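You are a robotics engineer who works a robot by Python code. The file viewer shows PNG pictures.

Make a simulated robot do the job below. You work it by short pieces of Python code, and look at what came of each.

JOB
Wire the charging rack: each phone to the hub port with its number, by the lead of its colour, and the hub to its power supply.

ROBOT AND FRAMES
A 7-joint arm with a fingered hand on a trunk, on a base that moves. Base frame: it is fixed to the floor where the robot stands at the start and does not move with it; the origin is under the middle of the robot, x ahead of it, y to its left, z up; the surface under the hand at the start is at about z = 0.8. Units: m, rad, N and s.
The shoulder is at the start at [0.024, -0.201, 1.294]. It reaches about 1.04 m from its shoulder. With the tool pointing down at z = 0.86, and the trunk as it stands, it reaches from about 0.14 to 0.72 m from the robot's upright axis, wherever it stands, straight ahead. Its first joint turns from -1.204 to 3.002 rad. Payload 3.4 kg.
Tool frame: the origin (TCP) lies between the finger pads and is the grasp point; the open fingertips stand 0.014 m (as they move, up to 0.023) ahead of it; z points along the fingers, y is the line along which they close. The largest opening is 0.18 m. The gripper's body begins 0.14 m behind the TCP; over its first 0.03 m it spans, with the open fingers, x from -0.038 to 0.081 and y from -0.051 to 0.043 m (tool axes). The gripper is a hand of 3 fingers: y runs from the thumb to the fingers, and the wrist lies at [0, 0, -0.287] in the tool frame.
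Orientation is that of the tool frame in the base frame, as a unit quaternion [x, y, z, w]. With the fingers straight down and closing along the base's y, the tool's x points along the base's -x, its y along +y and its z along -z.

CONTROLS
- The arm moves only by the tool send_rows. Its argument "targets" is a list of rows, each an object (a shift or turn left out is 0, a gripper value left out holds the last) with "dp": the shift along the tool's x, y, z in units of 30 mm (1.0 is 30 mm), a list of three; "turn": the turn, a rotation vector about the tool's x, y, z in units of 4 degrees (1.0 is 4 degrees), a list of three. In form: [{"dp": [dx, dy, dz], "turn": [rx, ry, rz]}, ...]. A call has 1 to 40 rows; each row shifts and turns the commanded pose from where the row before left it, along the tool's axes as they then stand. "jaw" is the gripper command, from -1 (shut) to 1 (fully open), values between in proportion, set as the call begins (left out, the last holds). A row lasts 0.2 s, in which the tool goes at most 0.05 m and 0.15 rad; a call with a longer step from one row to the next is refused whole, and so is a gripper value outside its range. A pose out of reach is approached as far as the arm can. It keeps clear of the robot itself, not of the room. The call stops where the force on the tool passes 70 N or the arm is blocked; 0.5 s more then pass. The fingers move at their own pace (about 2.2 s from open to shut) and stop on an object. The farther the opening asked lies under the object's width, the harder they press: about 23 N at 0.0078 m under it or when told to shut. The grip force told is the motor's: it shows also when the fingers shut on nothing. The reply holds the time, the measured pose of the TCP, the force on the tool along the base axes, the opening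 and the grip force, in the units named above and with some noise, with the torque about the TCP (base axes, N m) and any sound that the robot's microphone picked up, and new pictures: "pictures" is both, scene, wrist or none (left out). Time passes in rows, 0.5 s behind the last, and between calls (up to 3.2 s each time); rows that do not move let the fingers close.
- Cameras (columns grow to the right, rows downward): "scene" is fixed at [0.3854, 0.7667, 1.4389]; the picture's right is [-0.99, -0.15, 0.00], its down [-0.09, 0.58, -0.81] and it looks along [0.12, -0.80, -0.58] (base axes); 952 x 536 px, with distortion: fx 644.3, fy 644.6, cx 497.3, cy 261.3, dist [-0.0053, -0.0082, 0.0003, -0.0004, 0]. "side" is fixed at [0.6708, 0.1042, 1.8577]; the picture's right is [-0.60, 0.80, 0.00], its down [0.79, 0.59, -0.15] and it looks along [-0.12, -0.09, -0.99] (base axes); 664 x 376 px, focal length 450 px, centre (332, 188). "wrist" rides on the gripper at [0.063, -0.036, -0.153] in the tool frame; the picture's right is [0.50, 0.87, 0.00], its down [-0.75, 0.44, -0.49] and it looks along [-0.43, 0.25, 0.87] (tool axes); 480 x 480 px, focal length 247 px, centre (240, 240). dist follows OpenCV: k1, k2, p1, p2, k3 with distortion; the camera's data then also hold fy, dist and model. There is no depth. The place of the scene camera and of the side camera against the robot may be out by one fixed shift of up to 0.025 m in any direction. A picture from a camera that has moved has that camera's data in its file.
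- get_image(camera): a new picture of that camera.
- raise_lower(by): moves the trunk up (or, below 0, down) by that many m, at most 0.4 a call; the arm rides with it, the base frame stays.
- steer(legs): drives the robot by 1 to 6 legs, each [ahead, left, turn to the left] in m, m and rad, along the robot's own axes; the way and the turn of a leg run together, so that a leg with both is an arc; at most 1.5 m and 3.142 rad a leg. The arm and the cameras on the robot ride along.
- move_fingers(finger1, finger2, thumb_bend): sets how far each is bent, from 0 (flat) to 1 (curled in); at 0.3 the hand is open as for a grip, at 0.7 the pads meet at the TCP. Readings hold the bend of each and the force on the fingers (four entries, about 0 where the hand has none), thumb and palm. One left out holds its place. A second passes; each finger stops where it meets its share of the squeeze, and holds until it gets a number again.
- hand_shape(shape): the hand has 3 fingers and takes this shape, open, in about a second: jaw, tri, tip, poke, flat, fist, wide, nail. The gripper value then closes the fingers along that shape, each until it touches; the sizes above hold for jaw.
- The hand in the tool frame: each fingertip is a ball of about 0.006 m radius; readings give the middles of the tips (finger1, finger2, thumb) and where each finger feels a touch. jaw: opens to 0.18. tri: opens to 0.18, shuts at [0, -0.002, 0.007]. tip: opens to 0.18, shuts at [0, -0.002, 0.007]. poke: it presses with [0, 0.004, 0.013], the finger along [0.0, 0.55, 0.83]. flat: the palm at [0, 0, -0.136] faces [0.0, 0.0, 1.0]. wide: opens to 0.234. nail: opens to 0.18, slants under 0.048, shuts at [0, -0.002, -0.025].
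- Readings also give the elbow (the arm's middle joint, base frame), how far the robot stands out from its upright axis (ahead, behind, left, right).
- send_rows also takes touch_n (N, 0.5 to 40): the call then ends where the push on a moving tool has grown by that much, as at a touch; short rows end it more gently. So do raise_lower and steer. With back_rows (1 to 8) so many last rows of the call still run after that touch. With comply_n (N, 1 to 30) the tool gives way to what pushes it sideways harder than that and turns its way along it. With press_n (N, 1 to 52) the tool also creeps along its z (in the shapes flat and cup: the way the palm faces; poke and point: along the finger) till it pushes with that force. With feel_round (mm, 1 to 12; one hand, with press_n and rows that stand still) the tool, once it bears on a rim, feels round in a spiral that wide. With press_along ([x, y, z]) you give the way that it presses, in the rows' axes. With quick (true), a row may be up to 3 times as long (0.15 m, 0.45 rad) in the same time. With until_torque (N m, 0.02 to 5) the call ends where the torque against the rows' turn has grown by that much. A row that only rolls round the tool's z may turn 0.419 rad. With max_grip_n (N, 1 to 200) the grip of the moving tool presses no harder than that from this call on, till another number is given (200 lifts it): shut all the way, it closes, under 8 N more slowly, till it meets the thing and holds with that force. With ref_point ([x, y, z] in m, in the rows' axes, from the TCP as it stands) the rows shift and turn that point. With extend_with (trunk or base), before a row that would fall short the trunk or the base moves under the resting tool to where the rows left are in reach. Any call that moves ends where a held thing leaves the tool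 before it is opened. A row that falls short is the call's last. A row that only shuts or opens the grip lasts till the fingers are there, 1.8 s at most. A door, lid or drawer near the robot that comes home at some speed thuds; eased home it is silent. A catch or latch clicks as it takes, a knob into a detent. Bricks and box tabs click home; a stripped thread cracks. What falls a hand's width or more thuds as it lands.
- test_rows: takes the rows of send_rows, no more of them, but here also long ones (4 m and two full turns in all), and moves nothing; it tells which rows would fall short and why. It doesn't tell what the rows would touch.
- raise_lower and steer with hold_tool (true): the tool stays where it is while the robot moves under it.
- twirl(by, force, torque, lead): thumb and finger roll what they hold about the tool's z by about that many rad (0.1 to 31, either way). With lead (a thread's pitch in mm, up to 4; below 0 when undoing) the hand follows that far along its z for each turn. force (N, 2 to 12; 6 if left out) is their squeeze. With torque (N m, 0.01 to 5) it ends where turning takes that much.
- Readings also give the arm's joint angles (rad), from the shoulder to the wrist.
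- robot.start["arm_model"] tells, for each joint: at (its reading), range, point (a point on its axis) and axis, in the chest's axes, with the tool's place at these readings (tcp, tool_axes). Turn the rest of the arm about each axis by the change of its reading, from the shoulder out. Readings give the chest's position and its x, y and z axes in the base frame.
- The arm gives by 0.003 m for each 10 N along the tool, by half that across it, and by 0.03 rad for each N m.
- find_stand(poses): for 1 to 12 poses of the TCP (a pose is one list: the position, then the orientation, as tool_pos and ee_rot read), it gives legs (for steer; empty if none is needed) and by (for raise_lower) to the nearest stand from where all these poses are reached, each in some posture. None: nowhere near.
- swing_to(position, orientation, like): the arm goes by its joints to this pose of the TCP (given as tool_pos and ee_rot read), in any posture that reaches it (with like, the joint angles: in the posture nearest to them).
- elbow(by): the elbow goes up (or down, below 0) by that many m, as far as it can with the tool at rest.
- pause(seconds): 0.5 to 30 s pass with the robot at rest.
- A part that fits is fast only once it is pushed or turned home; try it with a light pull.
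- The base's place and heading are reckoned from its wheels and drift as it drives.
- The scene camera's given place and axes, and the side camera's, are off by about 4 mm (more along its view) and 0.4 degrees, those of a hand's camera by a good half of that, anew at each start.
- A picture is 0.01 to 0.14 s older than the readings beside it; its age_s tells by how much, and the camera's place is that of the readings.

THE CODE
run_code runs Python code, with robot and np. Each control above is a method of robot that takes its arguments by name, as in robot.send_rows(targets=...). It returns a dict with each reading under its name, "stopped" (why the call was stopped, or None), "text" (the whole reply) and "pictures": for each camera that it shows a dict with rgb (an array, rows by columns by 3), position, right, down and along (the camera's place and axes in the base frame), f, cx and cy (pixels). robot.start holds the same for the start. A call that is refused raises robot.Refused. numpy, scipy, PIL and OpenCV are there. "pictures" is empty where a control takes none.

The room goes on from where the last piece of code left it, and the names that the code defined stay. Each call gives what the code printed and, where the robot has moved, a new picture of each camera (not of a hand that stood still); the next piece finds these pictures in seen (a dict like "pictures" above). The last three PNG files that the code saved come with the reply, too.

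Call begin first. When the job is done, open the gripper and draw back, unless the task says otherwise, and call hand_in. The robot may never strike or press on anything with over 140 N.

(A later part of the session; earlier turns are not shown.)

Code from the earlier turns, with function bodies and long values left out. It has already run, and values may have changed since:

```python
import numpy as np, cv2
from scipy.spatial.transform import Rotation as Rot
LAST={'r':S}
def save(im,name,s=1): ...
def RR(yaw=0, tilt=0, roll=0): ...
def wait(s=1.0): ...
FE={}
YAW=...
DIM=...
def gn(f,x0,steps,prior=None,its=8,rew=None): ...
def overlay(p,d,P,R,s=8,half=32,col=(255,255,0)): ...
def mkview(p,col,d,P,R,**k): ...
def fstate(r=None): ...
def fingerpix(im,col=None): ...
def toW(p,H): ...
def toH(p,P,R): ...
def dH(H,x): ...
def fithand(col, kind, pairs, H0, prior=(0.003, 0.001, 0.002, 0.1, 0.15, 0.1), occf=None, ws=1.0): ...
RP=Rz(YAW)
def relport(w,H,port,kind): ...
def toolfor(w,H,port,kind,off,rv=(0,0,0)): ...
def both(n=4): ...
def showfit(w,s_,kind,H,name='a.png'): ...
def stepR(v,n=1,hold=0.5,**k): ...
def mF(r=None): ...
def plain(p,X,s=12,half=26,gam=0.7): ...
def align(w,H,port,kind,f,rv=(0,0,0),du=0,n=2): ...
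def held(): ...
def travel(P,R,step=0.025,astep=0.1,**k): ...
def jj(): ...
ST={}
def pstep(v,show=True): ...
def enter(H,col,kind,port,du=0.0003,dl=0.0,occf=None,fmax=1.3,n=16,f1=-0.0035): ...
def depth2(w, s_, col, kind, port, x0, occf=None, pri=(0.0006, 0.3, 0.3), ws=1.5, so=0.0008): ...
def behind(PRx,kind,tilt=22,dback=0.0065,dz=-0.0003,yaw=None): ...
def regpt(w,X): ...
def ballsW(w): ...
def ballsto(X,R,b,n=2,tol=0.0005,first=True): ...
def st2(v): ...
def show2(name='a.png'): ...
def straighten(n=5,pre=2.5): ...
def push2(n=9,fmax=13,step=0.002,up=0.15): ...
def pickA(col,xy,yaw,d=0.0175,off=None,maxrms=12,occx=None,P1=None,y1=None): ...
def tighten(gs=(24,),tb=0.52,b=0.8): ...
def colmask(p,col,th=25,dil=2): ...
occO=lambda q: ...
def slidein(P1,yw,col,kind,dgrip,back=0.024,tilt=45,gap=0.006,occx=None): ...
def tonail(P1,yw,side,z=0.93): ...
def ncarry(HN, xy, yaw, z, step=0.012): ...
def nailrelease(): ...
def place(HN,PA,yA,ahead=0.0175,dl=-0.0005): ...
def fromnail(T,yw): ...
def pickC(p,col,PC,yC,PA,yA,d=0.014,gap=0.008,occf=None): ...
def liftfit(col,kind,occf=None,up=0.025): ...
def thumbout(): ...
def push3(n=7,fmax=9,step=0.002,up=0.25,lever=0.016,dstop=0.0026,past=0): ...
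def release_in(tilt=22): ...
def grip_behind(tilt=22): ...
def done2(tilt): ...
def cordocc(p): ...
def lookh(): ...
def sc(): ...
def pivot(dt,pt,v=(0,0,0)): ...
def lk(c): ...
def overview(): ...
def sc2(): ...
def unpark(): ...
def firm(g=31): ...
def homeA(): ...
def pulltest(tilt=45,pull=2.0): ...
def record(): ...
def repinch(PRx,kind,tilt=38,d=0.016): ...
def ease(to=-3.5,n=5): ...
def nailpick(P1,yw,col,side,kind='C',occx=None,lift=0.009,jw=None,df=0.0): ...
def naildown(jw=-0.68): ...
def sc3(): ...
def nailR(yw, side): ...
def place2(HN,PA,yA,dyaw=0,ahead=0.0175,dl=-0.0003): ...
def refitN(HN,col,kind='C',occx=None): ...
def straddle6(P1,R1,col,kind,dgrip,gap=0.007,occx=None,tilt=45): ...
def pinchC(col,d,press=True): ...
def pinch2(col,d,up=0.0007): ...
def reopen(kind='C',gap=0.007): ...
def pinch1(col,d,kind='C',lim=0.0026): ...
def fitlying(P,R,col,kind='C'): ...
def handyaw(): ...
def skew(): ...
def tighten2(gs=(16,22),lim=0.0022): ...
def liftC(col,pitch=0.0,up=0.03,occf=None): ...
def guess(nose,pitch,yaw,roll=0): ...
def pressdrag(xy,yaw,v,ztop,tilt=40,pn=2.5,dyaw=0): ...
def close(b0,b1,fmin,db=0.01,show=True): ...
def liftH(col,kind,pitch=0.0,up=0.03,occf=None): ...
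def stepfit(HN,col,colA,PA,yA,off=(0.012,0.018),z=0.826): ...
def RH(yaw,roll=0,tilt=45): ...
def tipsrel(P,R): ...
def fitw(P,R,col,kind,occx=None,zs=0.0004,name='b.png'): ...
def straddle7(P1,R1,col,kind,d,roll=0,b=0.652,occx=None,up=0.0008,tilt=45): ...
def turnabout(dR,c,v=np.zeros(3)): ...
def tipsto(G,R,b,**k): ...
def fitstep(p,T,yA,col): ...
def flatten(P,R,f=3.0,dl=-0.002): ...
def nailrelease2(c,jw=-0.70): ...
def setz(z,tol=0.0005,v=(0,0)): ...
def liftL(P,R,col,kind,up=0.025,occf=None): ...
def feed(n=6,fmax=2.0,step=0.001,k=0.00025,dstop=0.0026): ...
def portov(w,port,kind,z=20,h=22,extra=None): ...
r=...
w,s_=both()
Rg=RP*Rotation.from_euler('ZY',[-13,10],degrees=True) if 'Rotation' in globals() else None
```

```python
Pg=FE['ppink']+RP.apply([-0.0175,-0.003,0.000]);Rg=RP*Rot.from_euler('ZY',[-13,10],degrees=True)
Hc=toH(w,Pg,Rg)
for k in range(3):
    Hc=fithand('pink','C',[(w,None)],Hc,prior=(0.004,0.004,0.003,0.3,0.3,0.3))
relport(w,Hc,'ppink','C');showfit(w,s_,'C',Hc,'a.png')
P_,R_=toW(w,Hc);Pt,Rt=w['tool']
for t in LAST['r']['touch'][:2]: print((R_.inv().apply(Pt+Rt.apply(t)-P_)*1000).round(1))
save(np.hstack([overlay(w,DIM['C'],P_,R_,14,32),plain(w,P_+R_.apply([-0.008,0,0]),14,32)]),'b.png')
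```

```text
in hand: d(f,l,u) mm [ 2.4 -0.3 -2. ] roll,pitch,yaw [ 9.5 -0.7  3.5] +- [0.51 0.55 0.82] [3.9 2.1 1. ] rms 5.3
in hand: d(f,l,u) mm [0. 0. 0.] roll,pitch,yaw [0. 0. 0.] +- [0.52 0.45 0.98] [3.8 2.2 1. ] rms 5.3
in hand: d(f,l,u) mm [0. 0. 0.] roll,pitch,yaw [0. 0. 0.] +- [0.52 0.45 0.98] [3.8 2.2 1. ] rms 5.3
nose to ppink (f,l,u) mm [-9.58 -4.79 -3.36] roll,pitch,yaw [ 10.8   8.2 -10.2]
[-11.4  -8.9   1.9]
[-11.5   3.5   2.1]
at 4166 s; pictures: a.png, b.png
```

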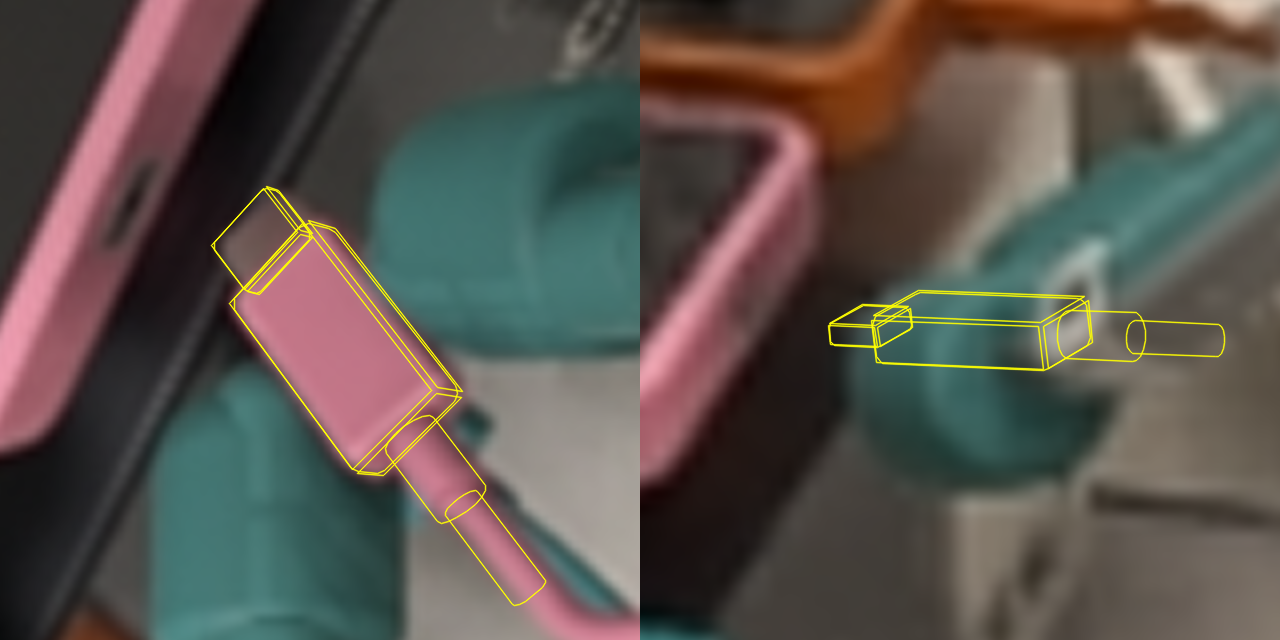

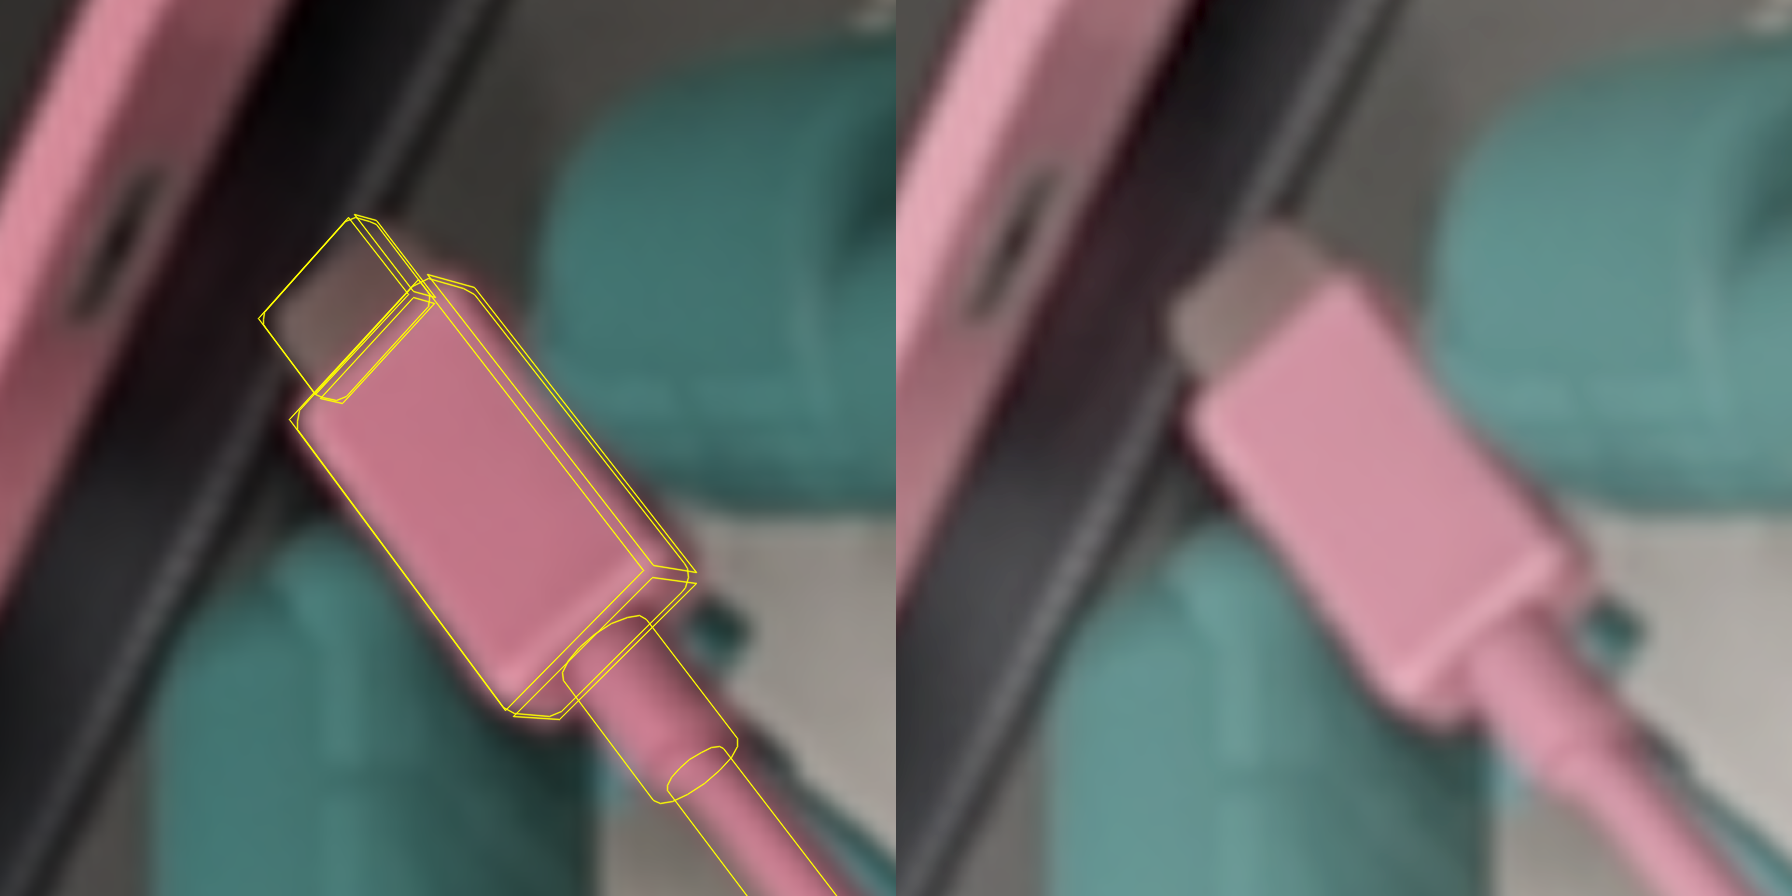

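```python
def touches(n=4):
    o=[]
    for i in range(n):
        tt=wait(0.5).get('touch') or [None]*3;o.append([t if t is not None else [np.nan]*3 for t in tt[:2]])
    return np.nanmean(o,0)
def fittouch(col,kind,w,H0,TT,prior=(0.004,0.004,0.004,0.3,0.3,0.3),occf=None,st=0.0004,s_=None):
    d=DIM[kind];x=np.zeros(6);occf=occf or (lambda p:fingerpix(p['rgb']));Pt,Rt=w['tool'];TW=Pt+Rt.apply(TT)
    for rep in range(3):
        V=[mkview(w,col,d,*toW(w,dH(H0,x)),occ=occf(w),margin=6-rep)]
        if s_ is not None and rep: V.append(mkview(s_,col,d,*toW(w,dH(H0,x)),occ=occf(s_),margin=3,blur=0.65))
        def f(y):
            P,R=toW(w,dH(H0,y));t=R.inv().apply(TW-P)
            return np.r_[np.concatenate([v.res(d,P,R) for v in V]),30*t[:,1].mean()/st,30*t[:,2]/0.002,30*y/np.array(prior)]
        x0=x.copy();y,sg,rms=gn(lambda y:f(x0+y),np.zeros(6),[2e-4]*3+[0.015]*3);x=x0+y
    H1=dH(H0,x);P,R=toW(w,H1)
    print('d',(x[:3]*1000).round(1),np.degrees(x[3:]).round(1),'+-',(sg[:3]*1000).round(2),np.degrees(sg[3:]).round(1),'rms %.2f'%rms,'touch',(R.inv().apply(TW-P)*1000).round(1).tolist())
    return H1
TT=touches()
res=[]
for rl,pt in [(0,20),(10,20),(-10,15),(20,10)]:
    Pg=FE['ppink']+RP.apply([-0.0175,-0.0055,0.000]);Rg=RP*Rot.from_euler('ZYX',[-12,pt,rl],degrees=True)
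    h=fittouch('pink','C',w,toH(w,Pg,Rg),TT);h=fittouch('pink','C',w,h,TT);relport(w,h,'ppink','C');res.append(h)
save(np.hstack([overlay(w,DIM['C'],*toW(w,h),10,24) for h in res]),'b.png')
```

```text
d [-0.5 -0.2  1.1] [ 7.6 -5.1  5.5] +- [0.31 0.28 0.41] [2.4 1.6 0.9] rms 5.44 touch [[-9.4, -6.5, -2.7], [-9.5, 5.5, -2.6]]
d [ 0.   0.1 -0.1] [0.6 0.9 0.4] +- [0.31 0.25 0.49] [2.3 1.4 0.7] rms 5.43 touch [[-9.4, -6.5, -2.7], [-9.5, 5.5, -2.7]]
nose to ppink (f,l,u) mm [-11.72  -6.25  -0.52] roll,pitch,yaw [10.7 14.6 -7.3]
d [-0.5  0.1  0.9] [ 0.9 -3.5  6.5] +- [0.44 0.25 0.53] [2.7 1.7 0.7] rms 5.45 touch [[-9.4, -6.6, -2.3], [-9.5, 5.4, -2.9]]
d [0. 0. 0.] [0. 0. 0.] +- [0.38 0.19 0.5 ] [2.6 1.6 0.7] rms 5.44 touch [[-9.4, -6.6, -2.3], [-9.5, 5.4, -2.9]]
nose to ppink (f,l,u) mm [-11.73  -6.21  -0.58] roll,pitch,yaw [13.4 14.6 -7.7]
d [0.  0.1 0.5] [16.1 -0.5  5.4] +- [0.32 0.37 0.39] [2.5 1.4 1. ] rms 5.53 touch [[-9.9, -6.6, -2.3], [-10.0, 5.4, -1.8]]
d [-0.3 -0.1  0.3] [2.  0.5 0.3] +- [0.37 0.21 0.45] [2.  1.6 0.8] rms 5.43 touch [[-9.6, -6.6, -2.4], [-9.6, 5.5, -2.4]]
nose to ppink (f,l,u) mm [-11.63  -6.12  -0.77] roll,pitch,yaw [10.3 14.5 -7.3]
d [-0.2  0.3  0.8] [-9.5  6.5  4.2] +- [0.33 0.17 0.54] [2.  1.6 0.6] rms 5.45 touch [[-9.6, -6.7, -2.2], [-9.6, 5.3, -2.6]]
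d [0. 0. 0.] [0. 0. 0.] +- [0.32 0.22 0.53] [2.1 1.6 0.7] rms 5.43 touch [[-9.6, -6.7, -2.2], [-9.6, 5.3, -2.6]]
nose to ppink (f,l,u) mm [-11.61  -6.11  -0.75] roll,pitch,yaw [12.5 14.4 -7.6]
at 4168 s; pictures: scene, wrist, side, b.png
```

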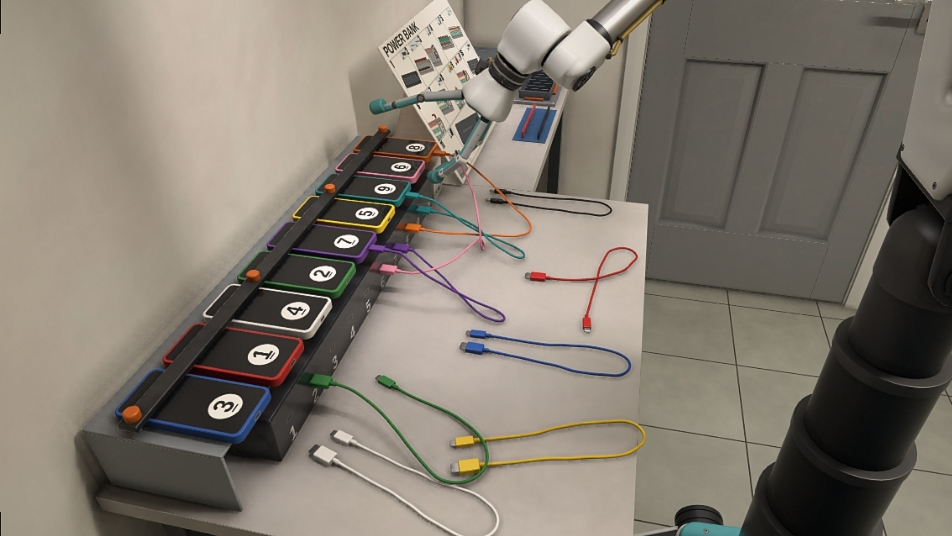

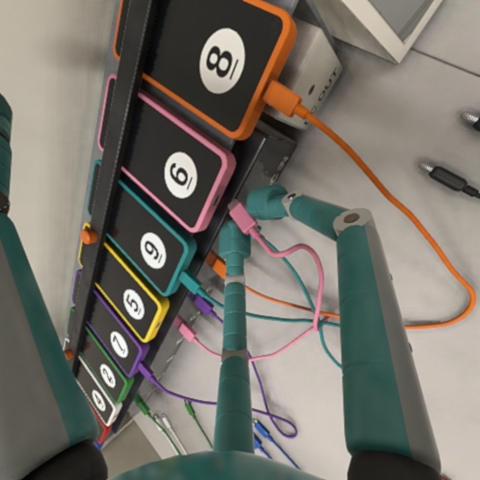

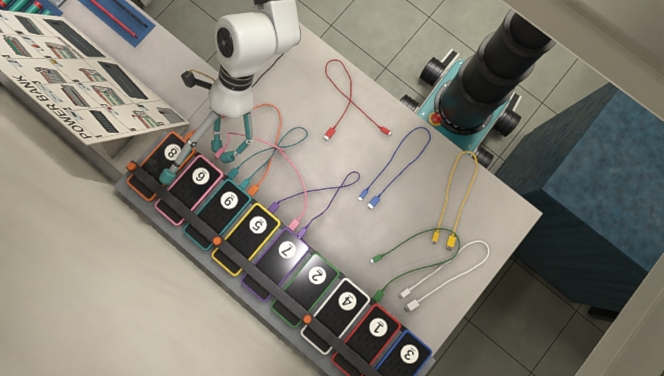

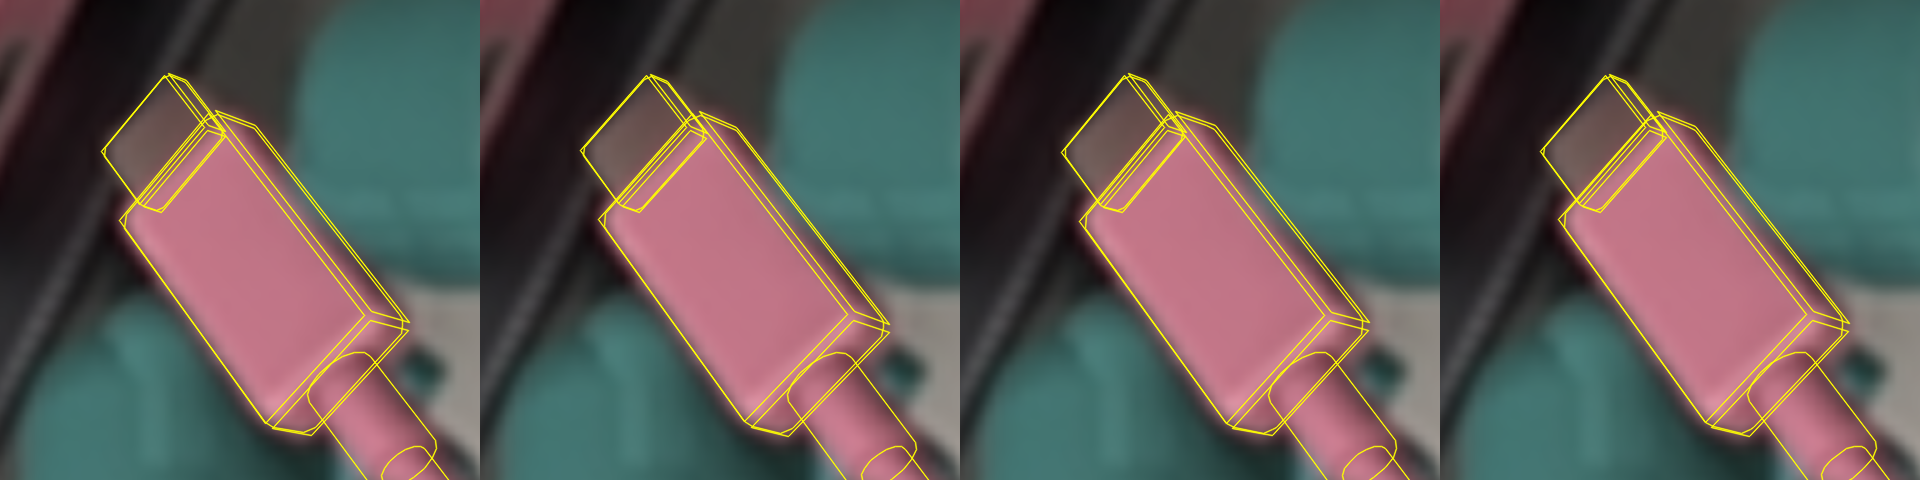

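```python
H=res[3]
Pt,Rt=toolfor(w,H,'ppink','C',[-0.016,0,0.001]);print(Pt,(Rt.inv()*RR(np.degrees(YAW),50,-90)).as_rotvec(degrees=True))
travel(Pt,Rt,step=0.004,astep=0.03);held();jj();fstate()
w,s_=both();TT=touches()
H=fittouch('pink','C',w,H,TT,s_=s_);relport(w,H,'ppink','C')
P_,R_=toW(w,H);save(np.hstack([overlay(w,DIM['C'],P_,R_,10,32),plain(w,P_+R_.apply([-0.008,0,0]),10,32),overlay(s_,DIM['C'],P_,R_,16,20)]),'b.png')
```

```text
[ 0.6388 -0.2163  0.9042] [ 0.9704 -1.0837 10.0056]
q [0.94, 1.22, -1.74, 1.88, -0.1, -0.74, -1.57] elbow [0.17, -0.39, 1.27]
tips [[11.0, 7.7, 8.3], [-8.4, 2.7, 6.9], [-0.4, -138.5, -15.5]] f 4.0 4.1 0.1 g 3.8 w 0.1326 F [-0.3, 0.0, -0.3] z 0.905
reg ['dcout', 'pyellow', 'Lyellow', 'Lteal', 'ppink', 'Lpink', 'Lorange'] shift mm [-0.   0.1 -0.5] res px 0.11
d [ 0.  -0.  -0.7] [4.5 2.4 0.5] +- [0.25 0.17 0.37] [2.  0.8 0.4] rms 6.04 touch [[-8.6, -6.6, -1.9], [-9.1, 5.3, -2.3]]
nose to ppink (f,l,u) mm [-15.1    0.25   1.06] roll,pitch,yaw [4.4 2.5 0.3]
at 4175 s; pictures: scene, wrist, side, b.png
```

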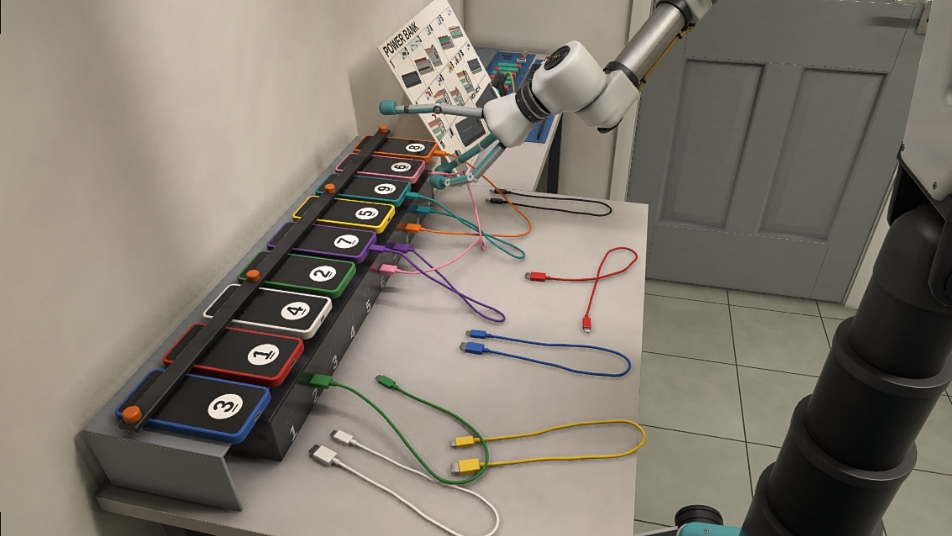

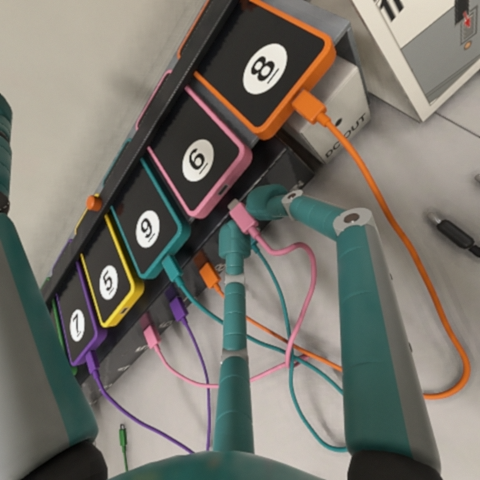

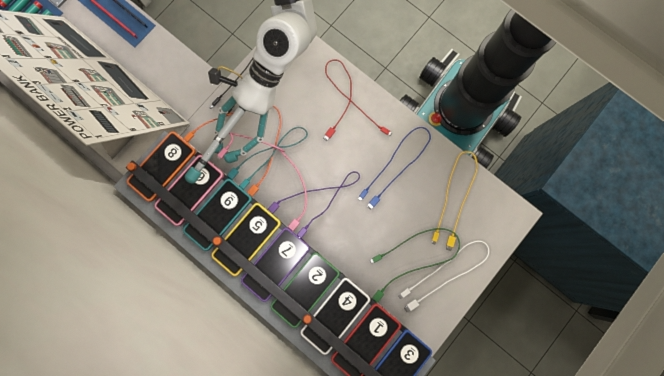

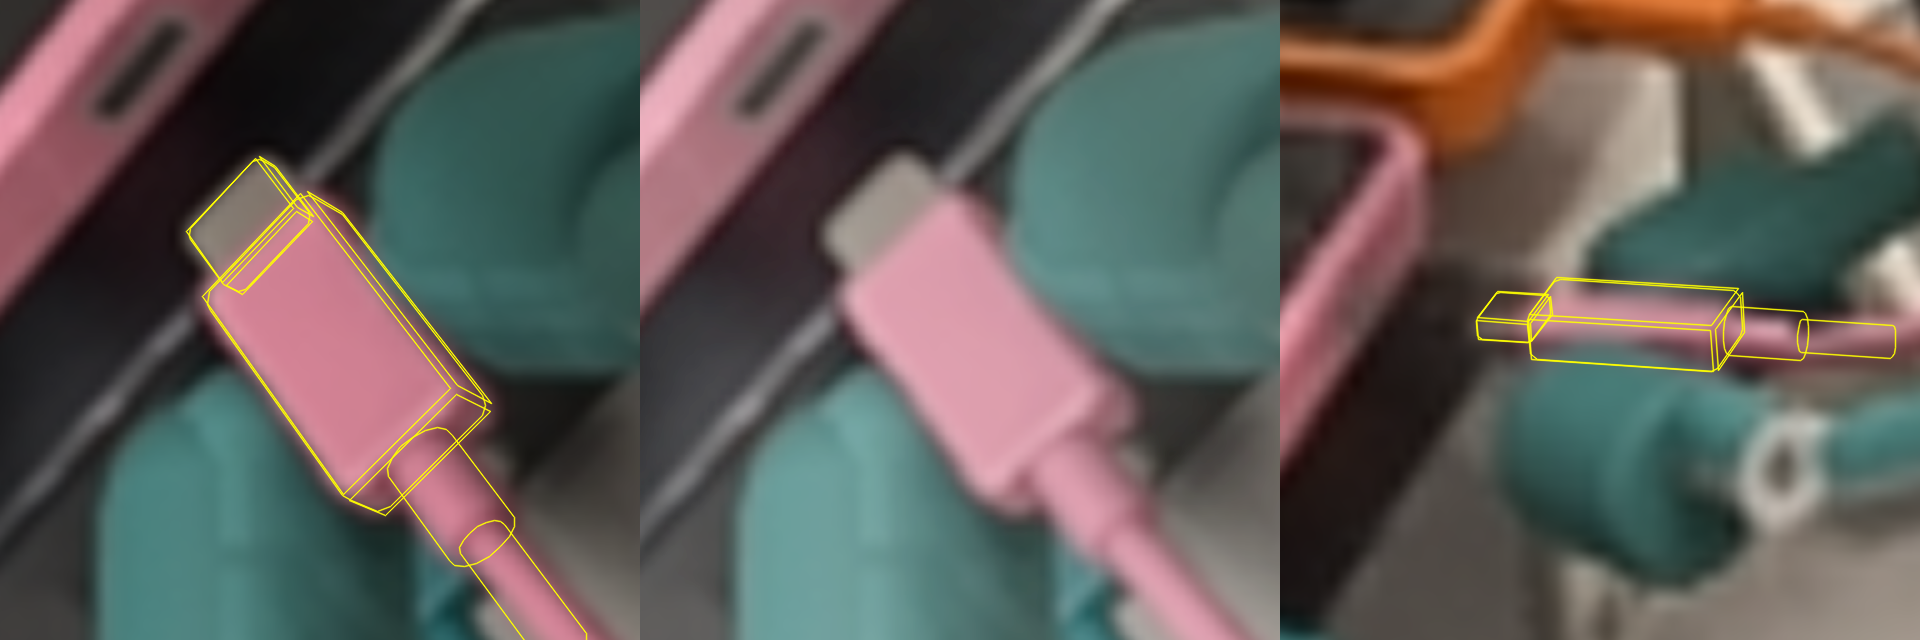

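```python
rowsA=[];rowsB=[]
for dr in [0,6,12,18]:
    h=(H[0],H[1]*Rot.from_rotvec([np.radians(dr),0,0]))
    h=fittouch('pink','C',w,h,TT,prior=(0.004,0.004,0.004,0.003,0.3,0.3),s_=s_);relport(w,h,'ppink','C')
    rowsA.append(overlay(w,DIM['C'],*toW(w,h),10,24));rowsB.append(overlay(s_,DIM['C'],*toW(w,h),16,15))
save(np.vstack([np.hstack(rowsA),np.hstack(rowsB)]),'b.png')
```

```text
d [-0.   0.  -0.1] [-0.   0.2  0.1] +- [0.27 0.17 0.36] [0.1 0.9 0.4] rms 6.03 touch [[-8.6, -6.6, -1.9], [-9.1, 5.3, -2.3]]
nose to ppink (f,l,u) mm [-15.1    0.29   0.99] roll,pitch,yaw [4.4 2.7 0.4]
d [ 0.1  0.1 -0.3] [-0.   0.6  0. ] +- [0.23 0.13 0.3 ] [0.1 0.8 0.3] rms 6.06 touch [[-8.7, -6.9, -1.0], [-9.2, 4.9, -2.7]]
nose to ppink (f,l,u) mm [-15.01   0.39   0.75] roll,pitch,yaw [10.4  3.2  0.3]
d [-0.   0.2 -0.1] [-0.   0.5  0.2] +- [0.29 0.13 0.36] [0.1 0.9 0.4] rms 6.41 touch [[-8.6, -7.0, -0.4], [-9.0, 4.6, -3.3]]
nose to ppink (f,l,u) mm [-15.13   0.49   0.93] roll,pitch,yaw [16.4  3.   0.3]
d [ 0.2  0.3 -0.3] [ 0.  -0.3  0.5] +- [0.29 0.13 0.37] [0.2 0.9 0.4] rms 6.75 touch [[-8.9, -7.1, 0.6], [-9.3, 4.1, -3.5]]
nose to ppink (f,l,u) mm [-14.89   0.66   0.91] roll,pitch,yaw [22.5  2.2  0.3]
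at 4175 s; pictures: b.png
```

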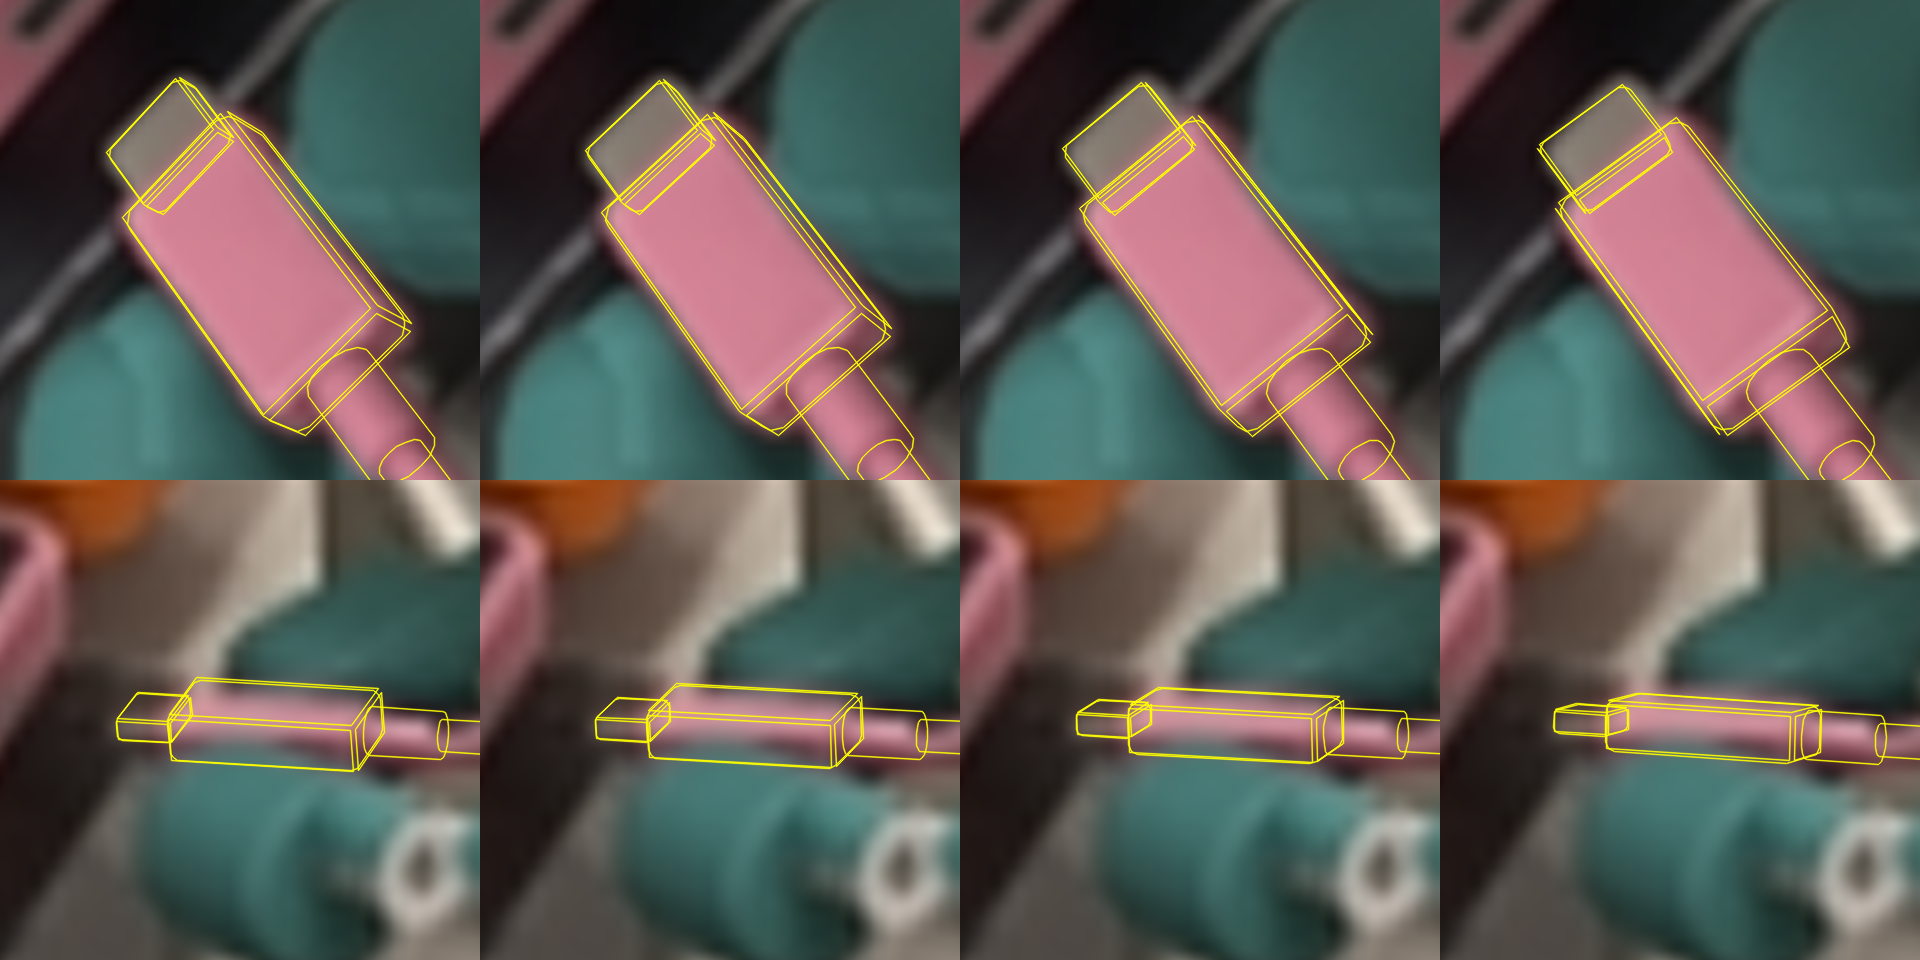

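```python
h=(H[0],H[1]*Rot.from_rotvec([np.radians(4.5),0,0]))
H=fittouch('pink','C',w,h,TT,prior=(0.004,0.004,0.004,0.003,0.3,0.3),s_=s_);relport(w,H,'ppink','C')
w=align(w,H,'ppink','C',-0.009);held();jj()
w,s_=both();TT=touches(3)
H=fittouch('pink','C',w,H,TT,prior=(0.003,0.003,0.003,0.03,0.1,0.1),s_=s_);relport(w,H,'ppink','C')
P_,R_=toW(w,H);save(np.hstack([overlay(w,DIM['C'],P_,R_,10,32),plain(w,P_+R_.apply([-0.004,0,0]),10,32),overlay(s_,DIM['C'],P_,R_,16,20)]),'b.png')
```

```text
d [-0.1  0.1 -0. ] [-0.   0.7  0.2] +- [0.27 0.14 0.34] [0.1 0.9 0.4] rms 6.04 touch [[-8.5, -6.8, -1.4], [-9.0, 5.1, -2.8]]
nose to ppink (f,l,u) mm [-15.19   0.34   0.97] roll,pitch,yaw [8.9 3.2 0.4]
aligned [-8.55  0.51  0.89]
q [0.93, 1.15, -1.75, 1.87, -0.18, -0.91, -1.62] elbow [0.19, -0.38, 1.25]
reg ['dcout', 'pyellow', 'Lyellow', 'Lteal', 'Lpink', 'Lorange'] shift mm [-0.8  1.2  0.4] res px 0.86
d [-1.4 -0.8  1.9] [-2.5  2.2  0.3] +- [0.32 0.18 0.41] [1.3 1.4 0.6] rms 6.43 touch [[-6.5, -7.4, -4.3], [-6.8, 4.3, -5.3]]
nose to ppink (f,l,u) mm [-9.93 -0.29  2.48] roll,pitch,yaw [-2.6  2.6  0.2]
at 4182 s; pictures: scene, wrist, side, b.png
```

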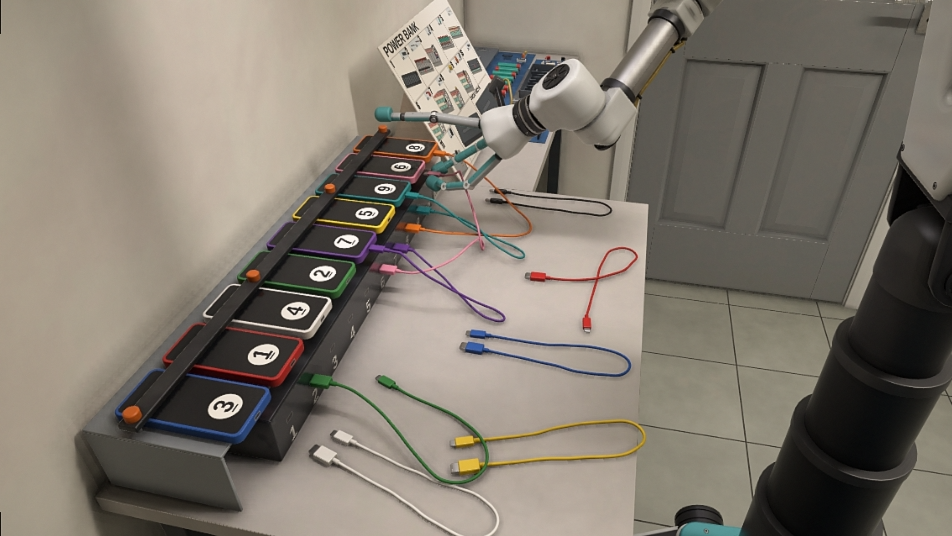

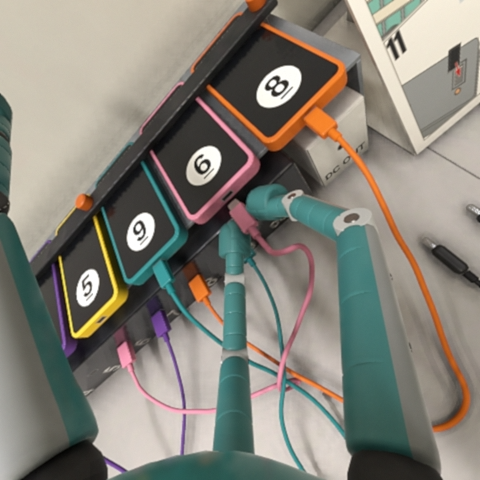

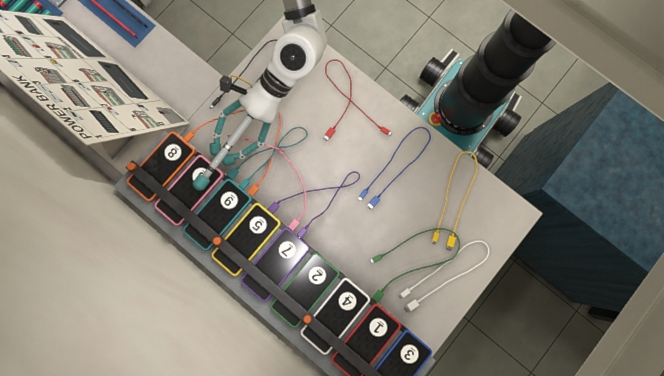

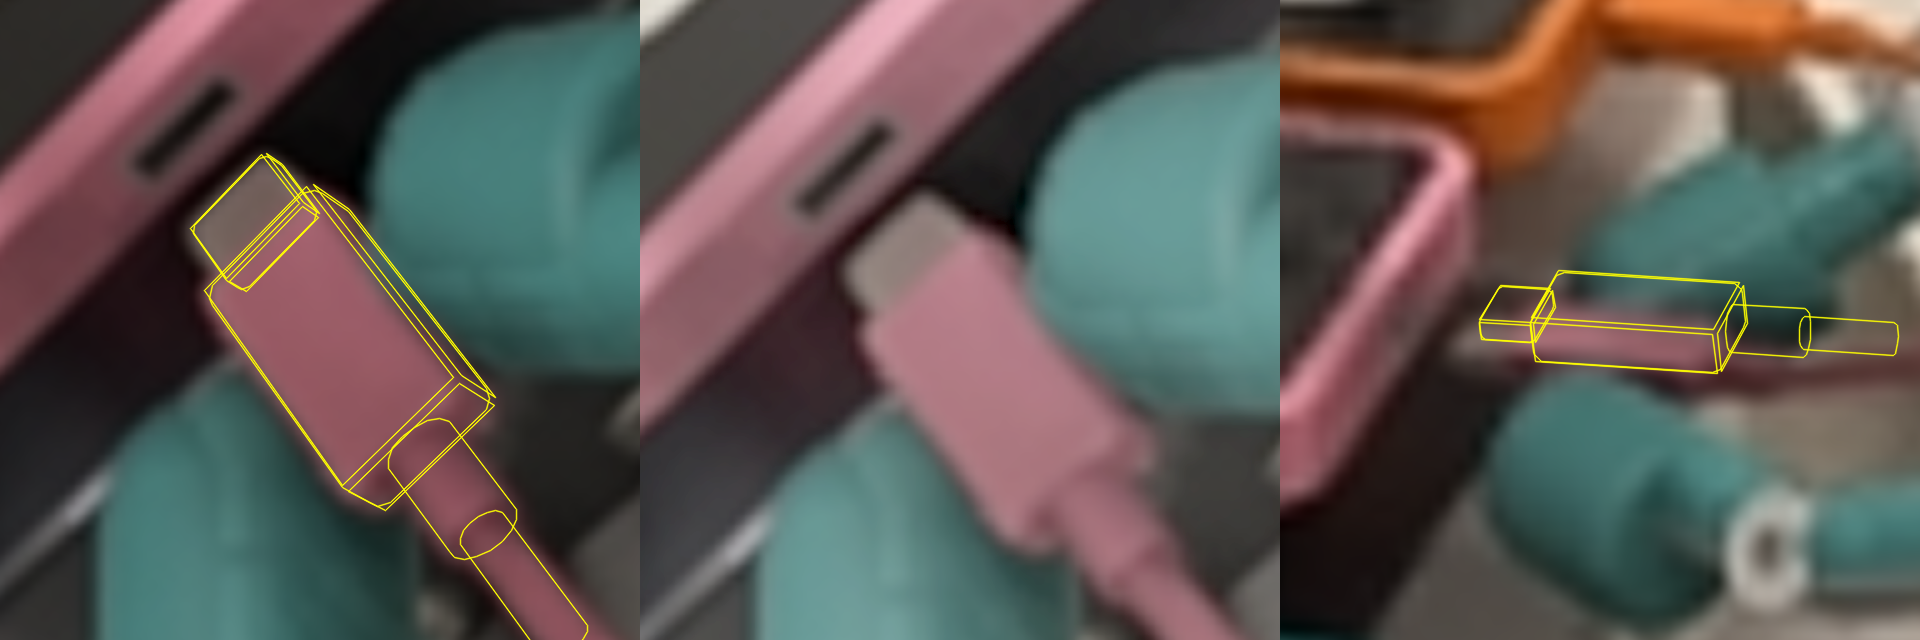

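```python
H=h
enter(H,'pink','C','ppink',du=0.0002,dl=-0.0002,fmax=0.9)
x,F=st2([0,0,0]);show2('b.png')
```

```text
aligned [-2.76 -0.13  0.04]
   [-2.  -0.2 -0.6] [ 0.1 -0.3  0.1]
   [-1.4 -0.2 -0.2] [-0.3 -0.2 -0.1]
   [-0.4  0.1  0.6] [-2.1  0.1  0.2]
hand [-0.4  0.   0.7] depth -0.8 side -0.1 pitch -0 yaw 1 rms 4 F [-2.4  0.  -0.1] ff [4.1, 4.4]  
balls [-15.3   1.5  -2.6] depth -0.5 side -0.0 pitch -2 yaw 0 F [-2.4 -0.  -0.1] [4.2, 4.4]
at 4192 s; pictures: scene, wrist, side, a.png, b.png
```

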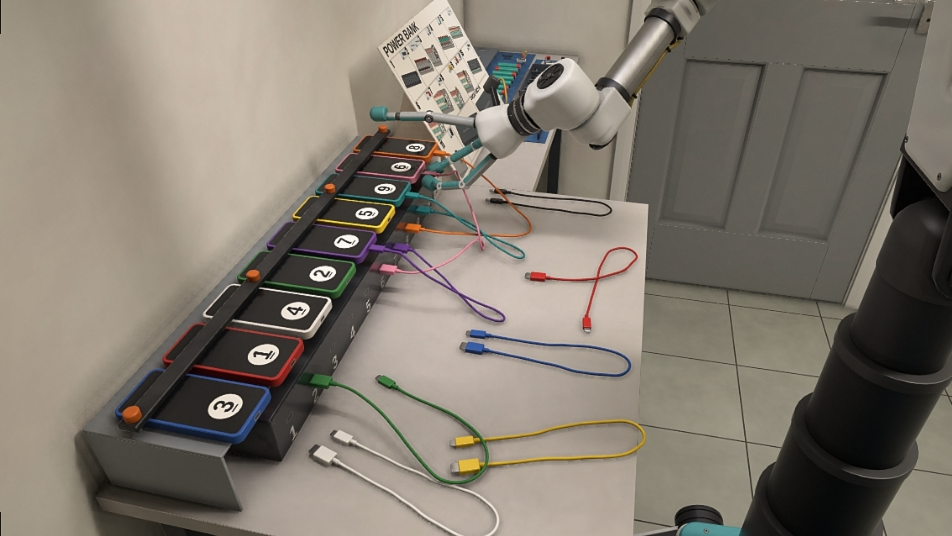

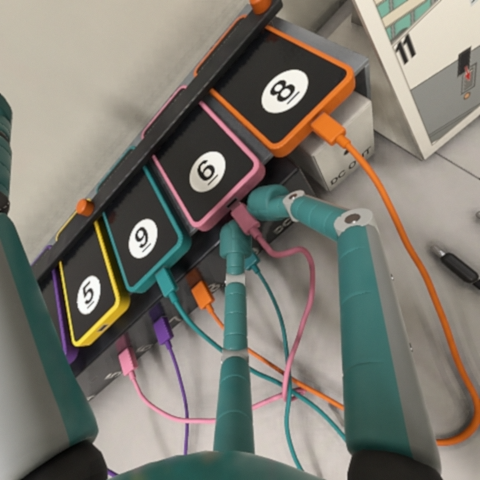

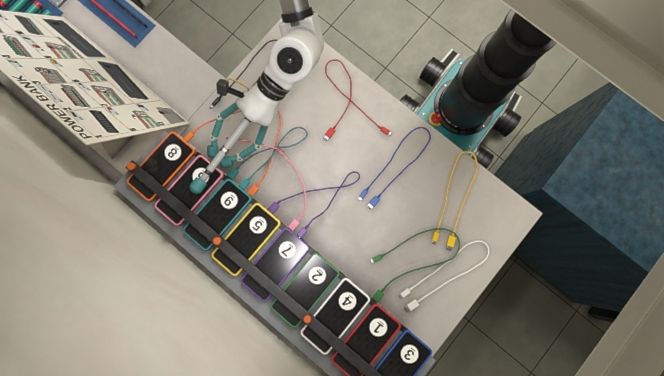

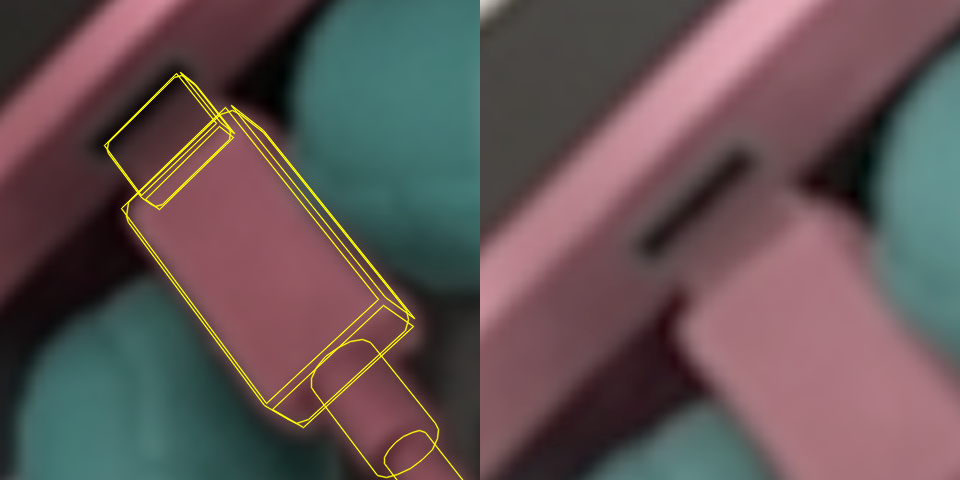

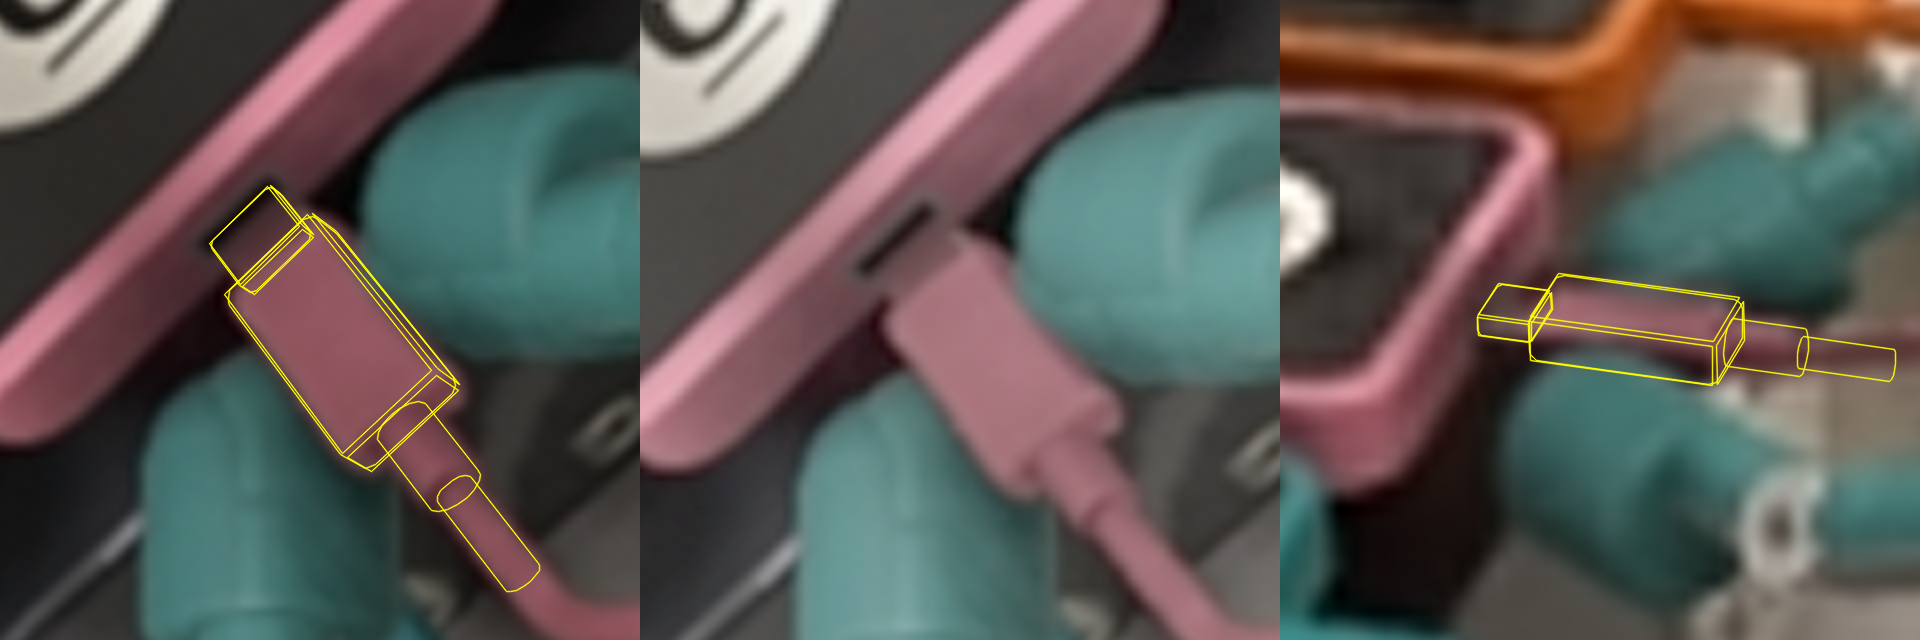

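```python
def retouch(du,dl,back=0.0028,fmax=0.9,n=7):
    ims=[]
    o0,x,F=pstep([-back*0.6,0,0]);o0,x,F=pstep([-back*0.4,np.clip(dl-o0[1],-0.001,0.001)*0.7,np.clip(du-o0[2],-0.002,0.002)*0.7])
    for i in range(n):
        e=np.array([0,dl,du])-o0;ok=np.abs(e[1:]).max()<0.0006 or i>=2
        o0,x,F=pstep([0.0008 if ok else 0,np.clip(0.6*e[1],-0.001,0.001),np.clip(0.6*e[2],-0.001,0.001)]);held()
        ims.append(plain(ST['w'],FE[ST['port']],16,14))
        if F[0]<-fmax or x[0]>0.001: break
    ST['du']=du;ST['dl']=dl
    save(np.hstack(ims[-4:]),'a.png');return o0,x,F
retouch(0.002,-0.0001)
```

```text
hand [-1.   0.7  1.2] depth -0.5 side 0.2 pitch 0 yaw -0 rms 4 F [-1.  -0.2  0.1] ff [4.2, 4.0]  
hand [-2.1  0.4  1.6] depth -0.6 side 0.3 pitch -0 yaw 1 rms 4 F [ 0.5 -0.1  0.4] ff [4.0, 4.0]  
hand [-2.2  0.3  1.6] depth -0.6 side 0.2 pitch -1 yaw 1 rms 4 F [ 0.4 -0.   0. ] ff [4.0, 4.2]  
hand [-1.7  0.3  2.1] depth -0.4 side 0.3 pitch -1 yaw 1 rms 4 F [-0.9  0.4 -0. ] ff [4.0, 4.3]  
hand [-1.6  0.2  2. ] depth -0.4 side 0.3 pitch -0 yaw 1 rms 4 F [-1.1  0.1  0.1] ff [4.1, 4.4]
at 4197 s; pictures: scene, wrist, side, a.png
```

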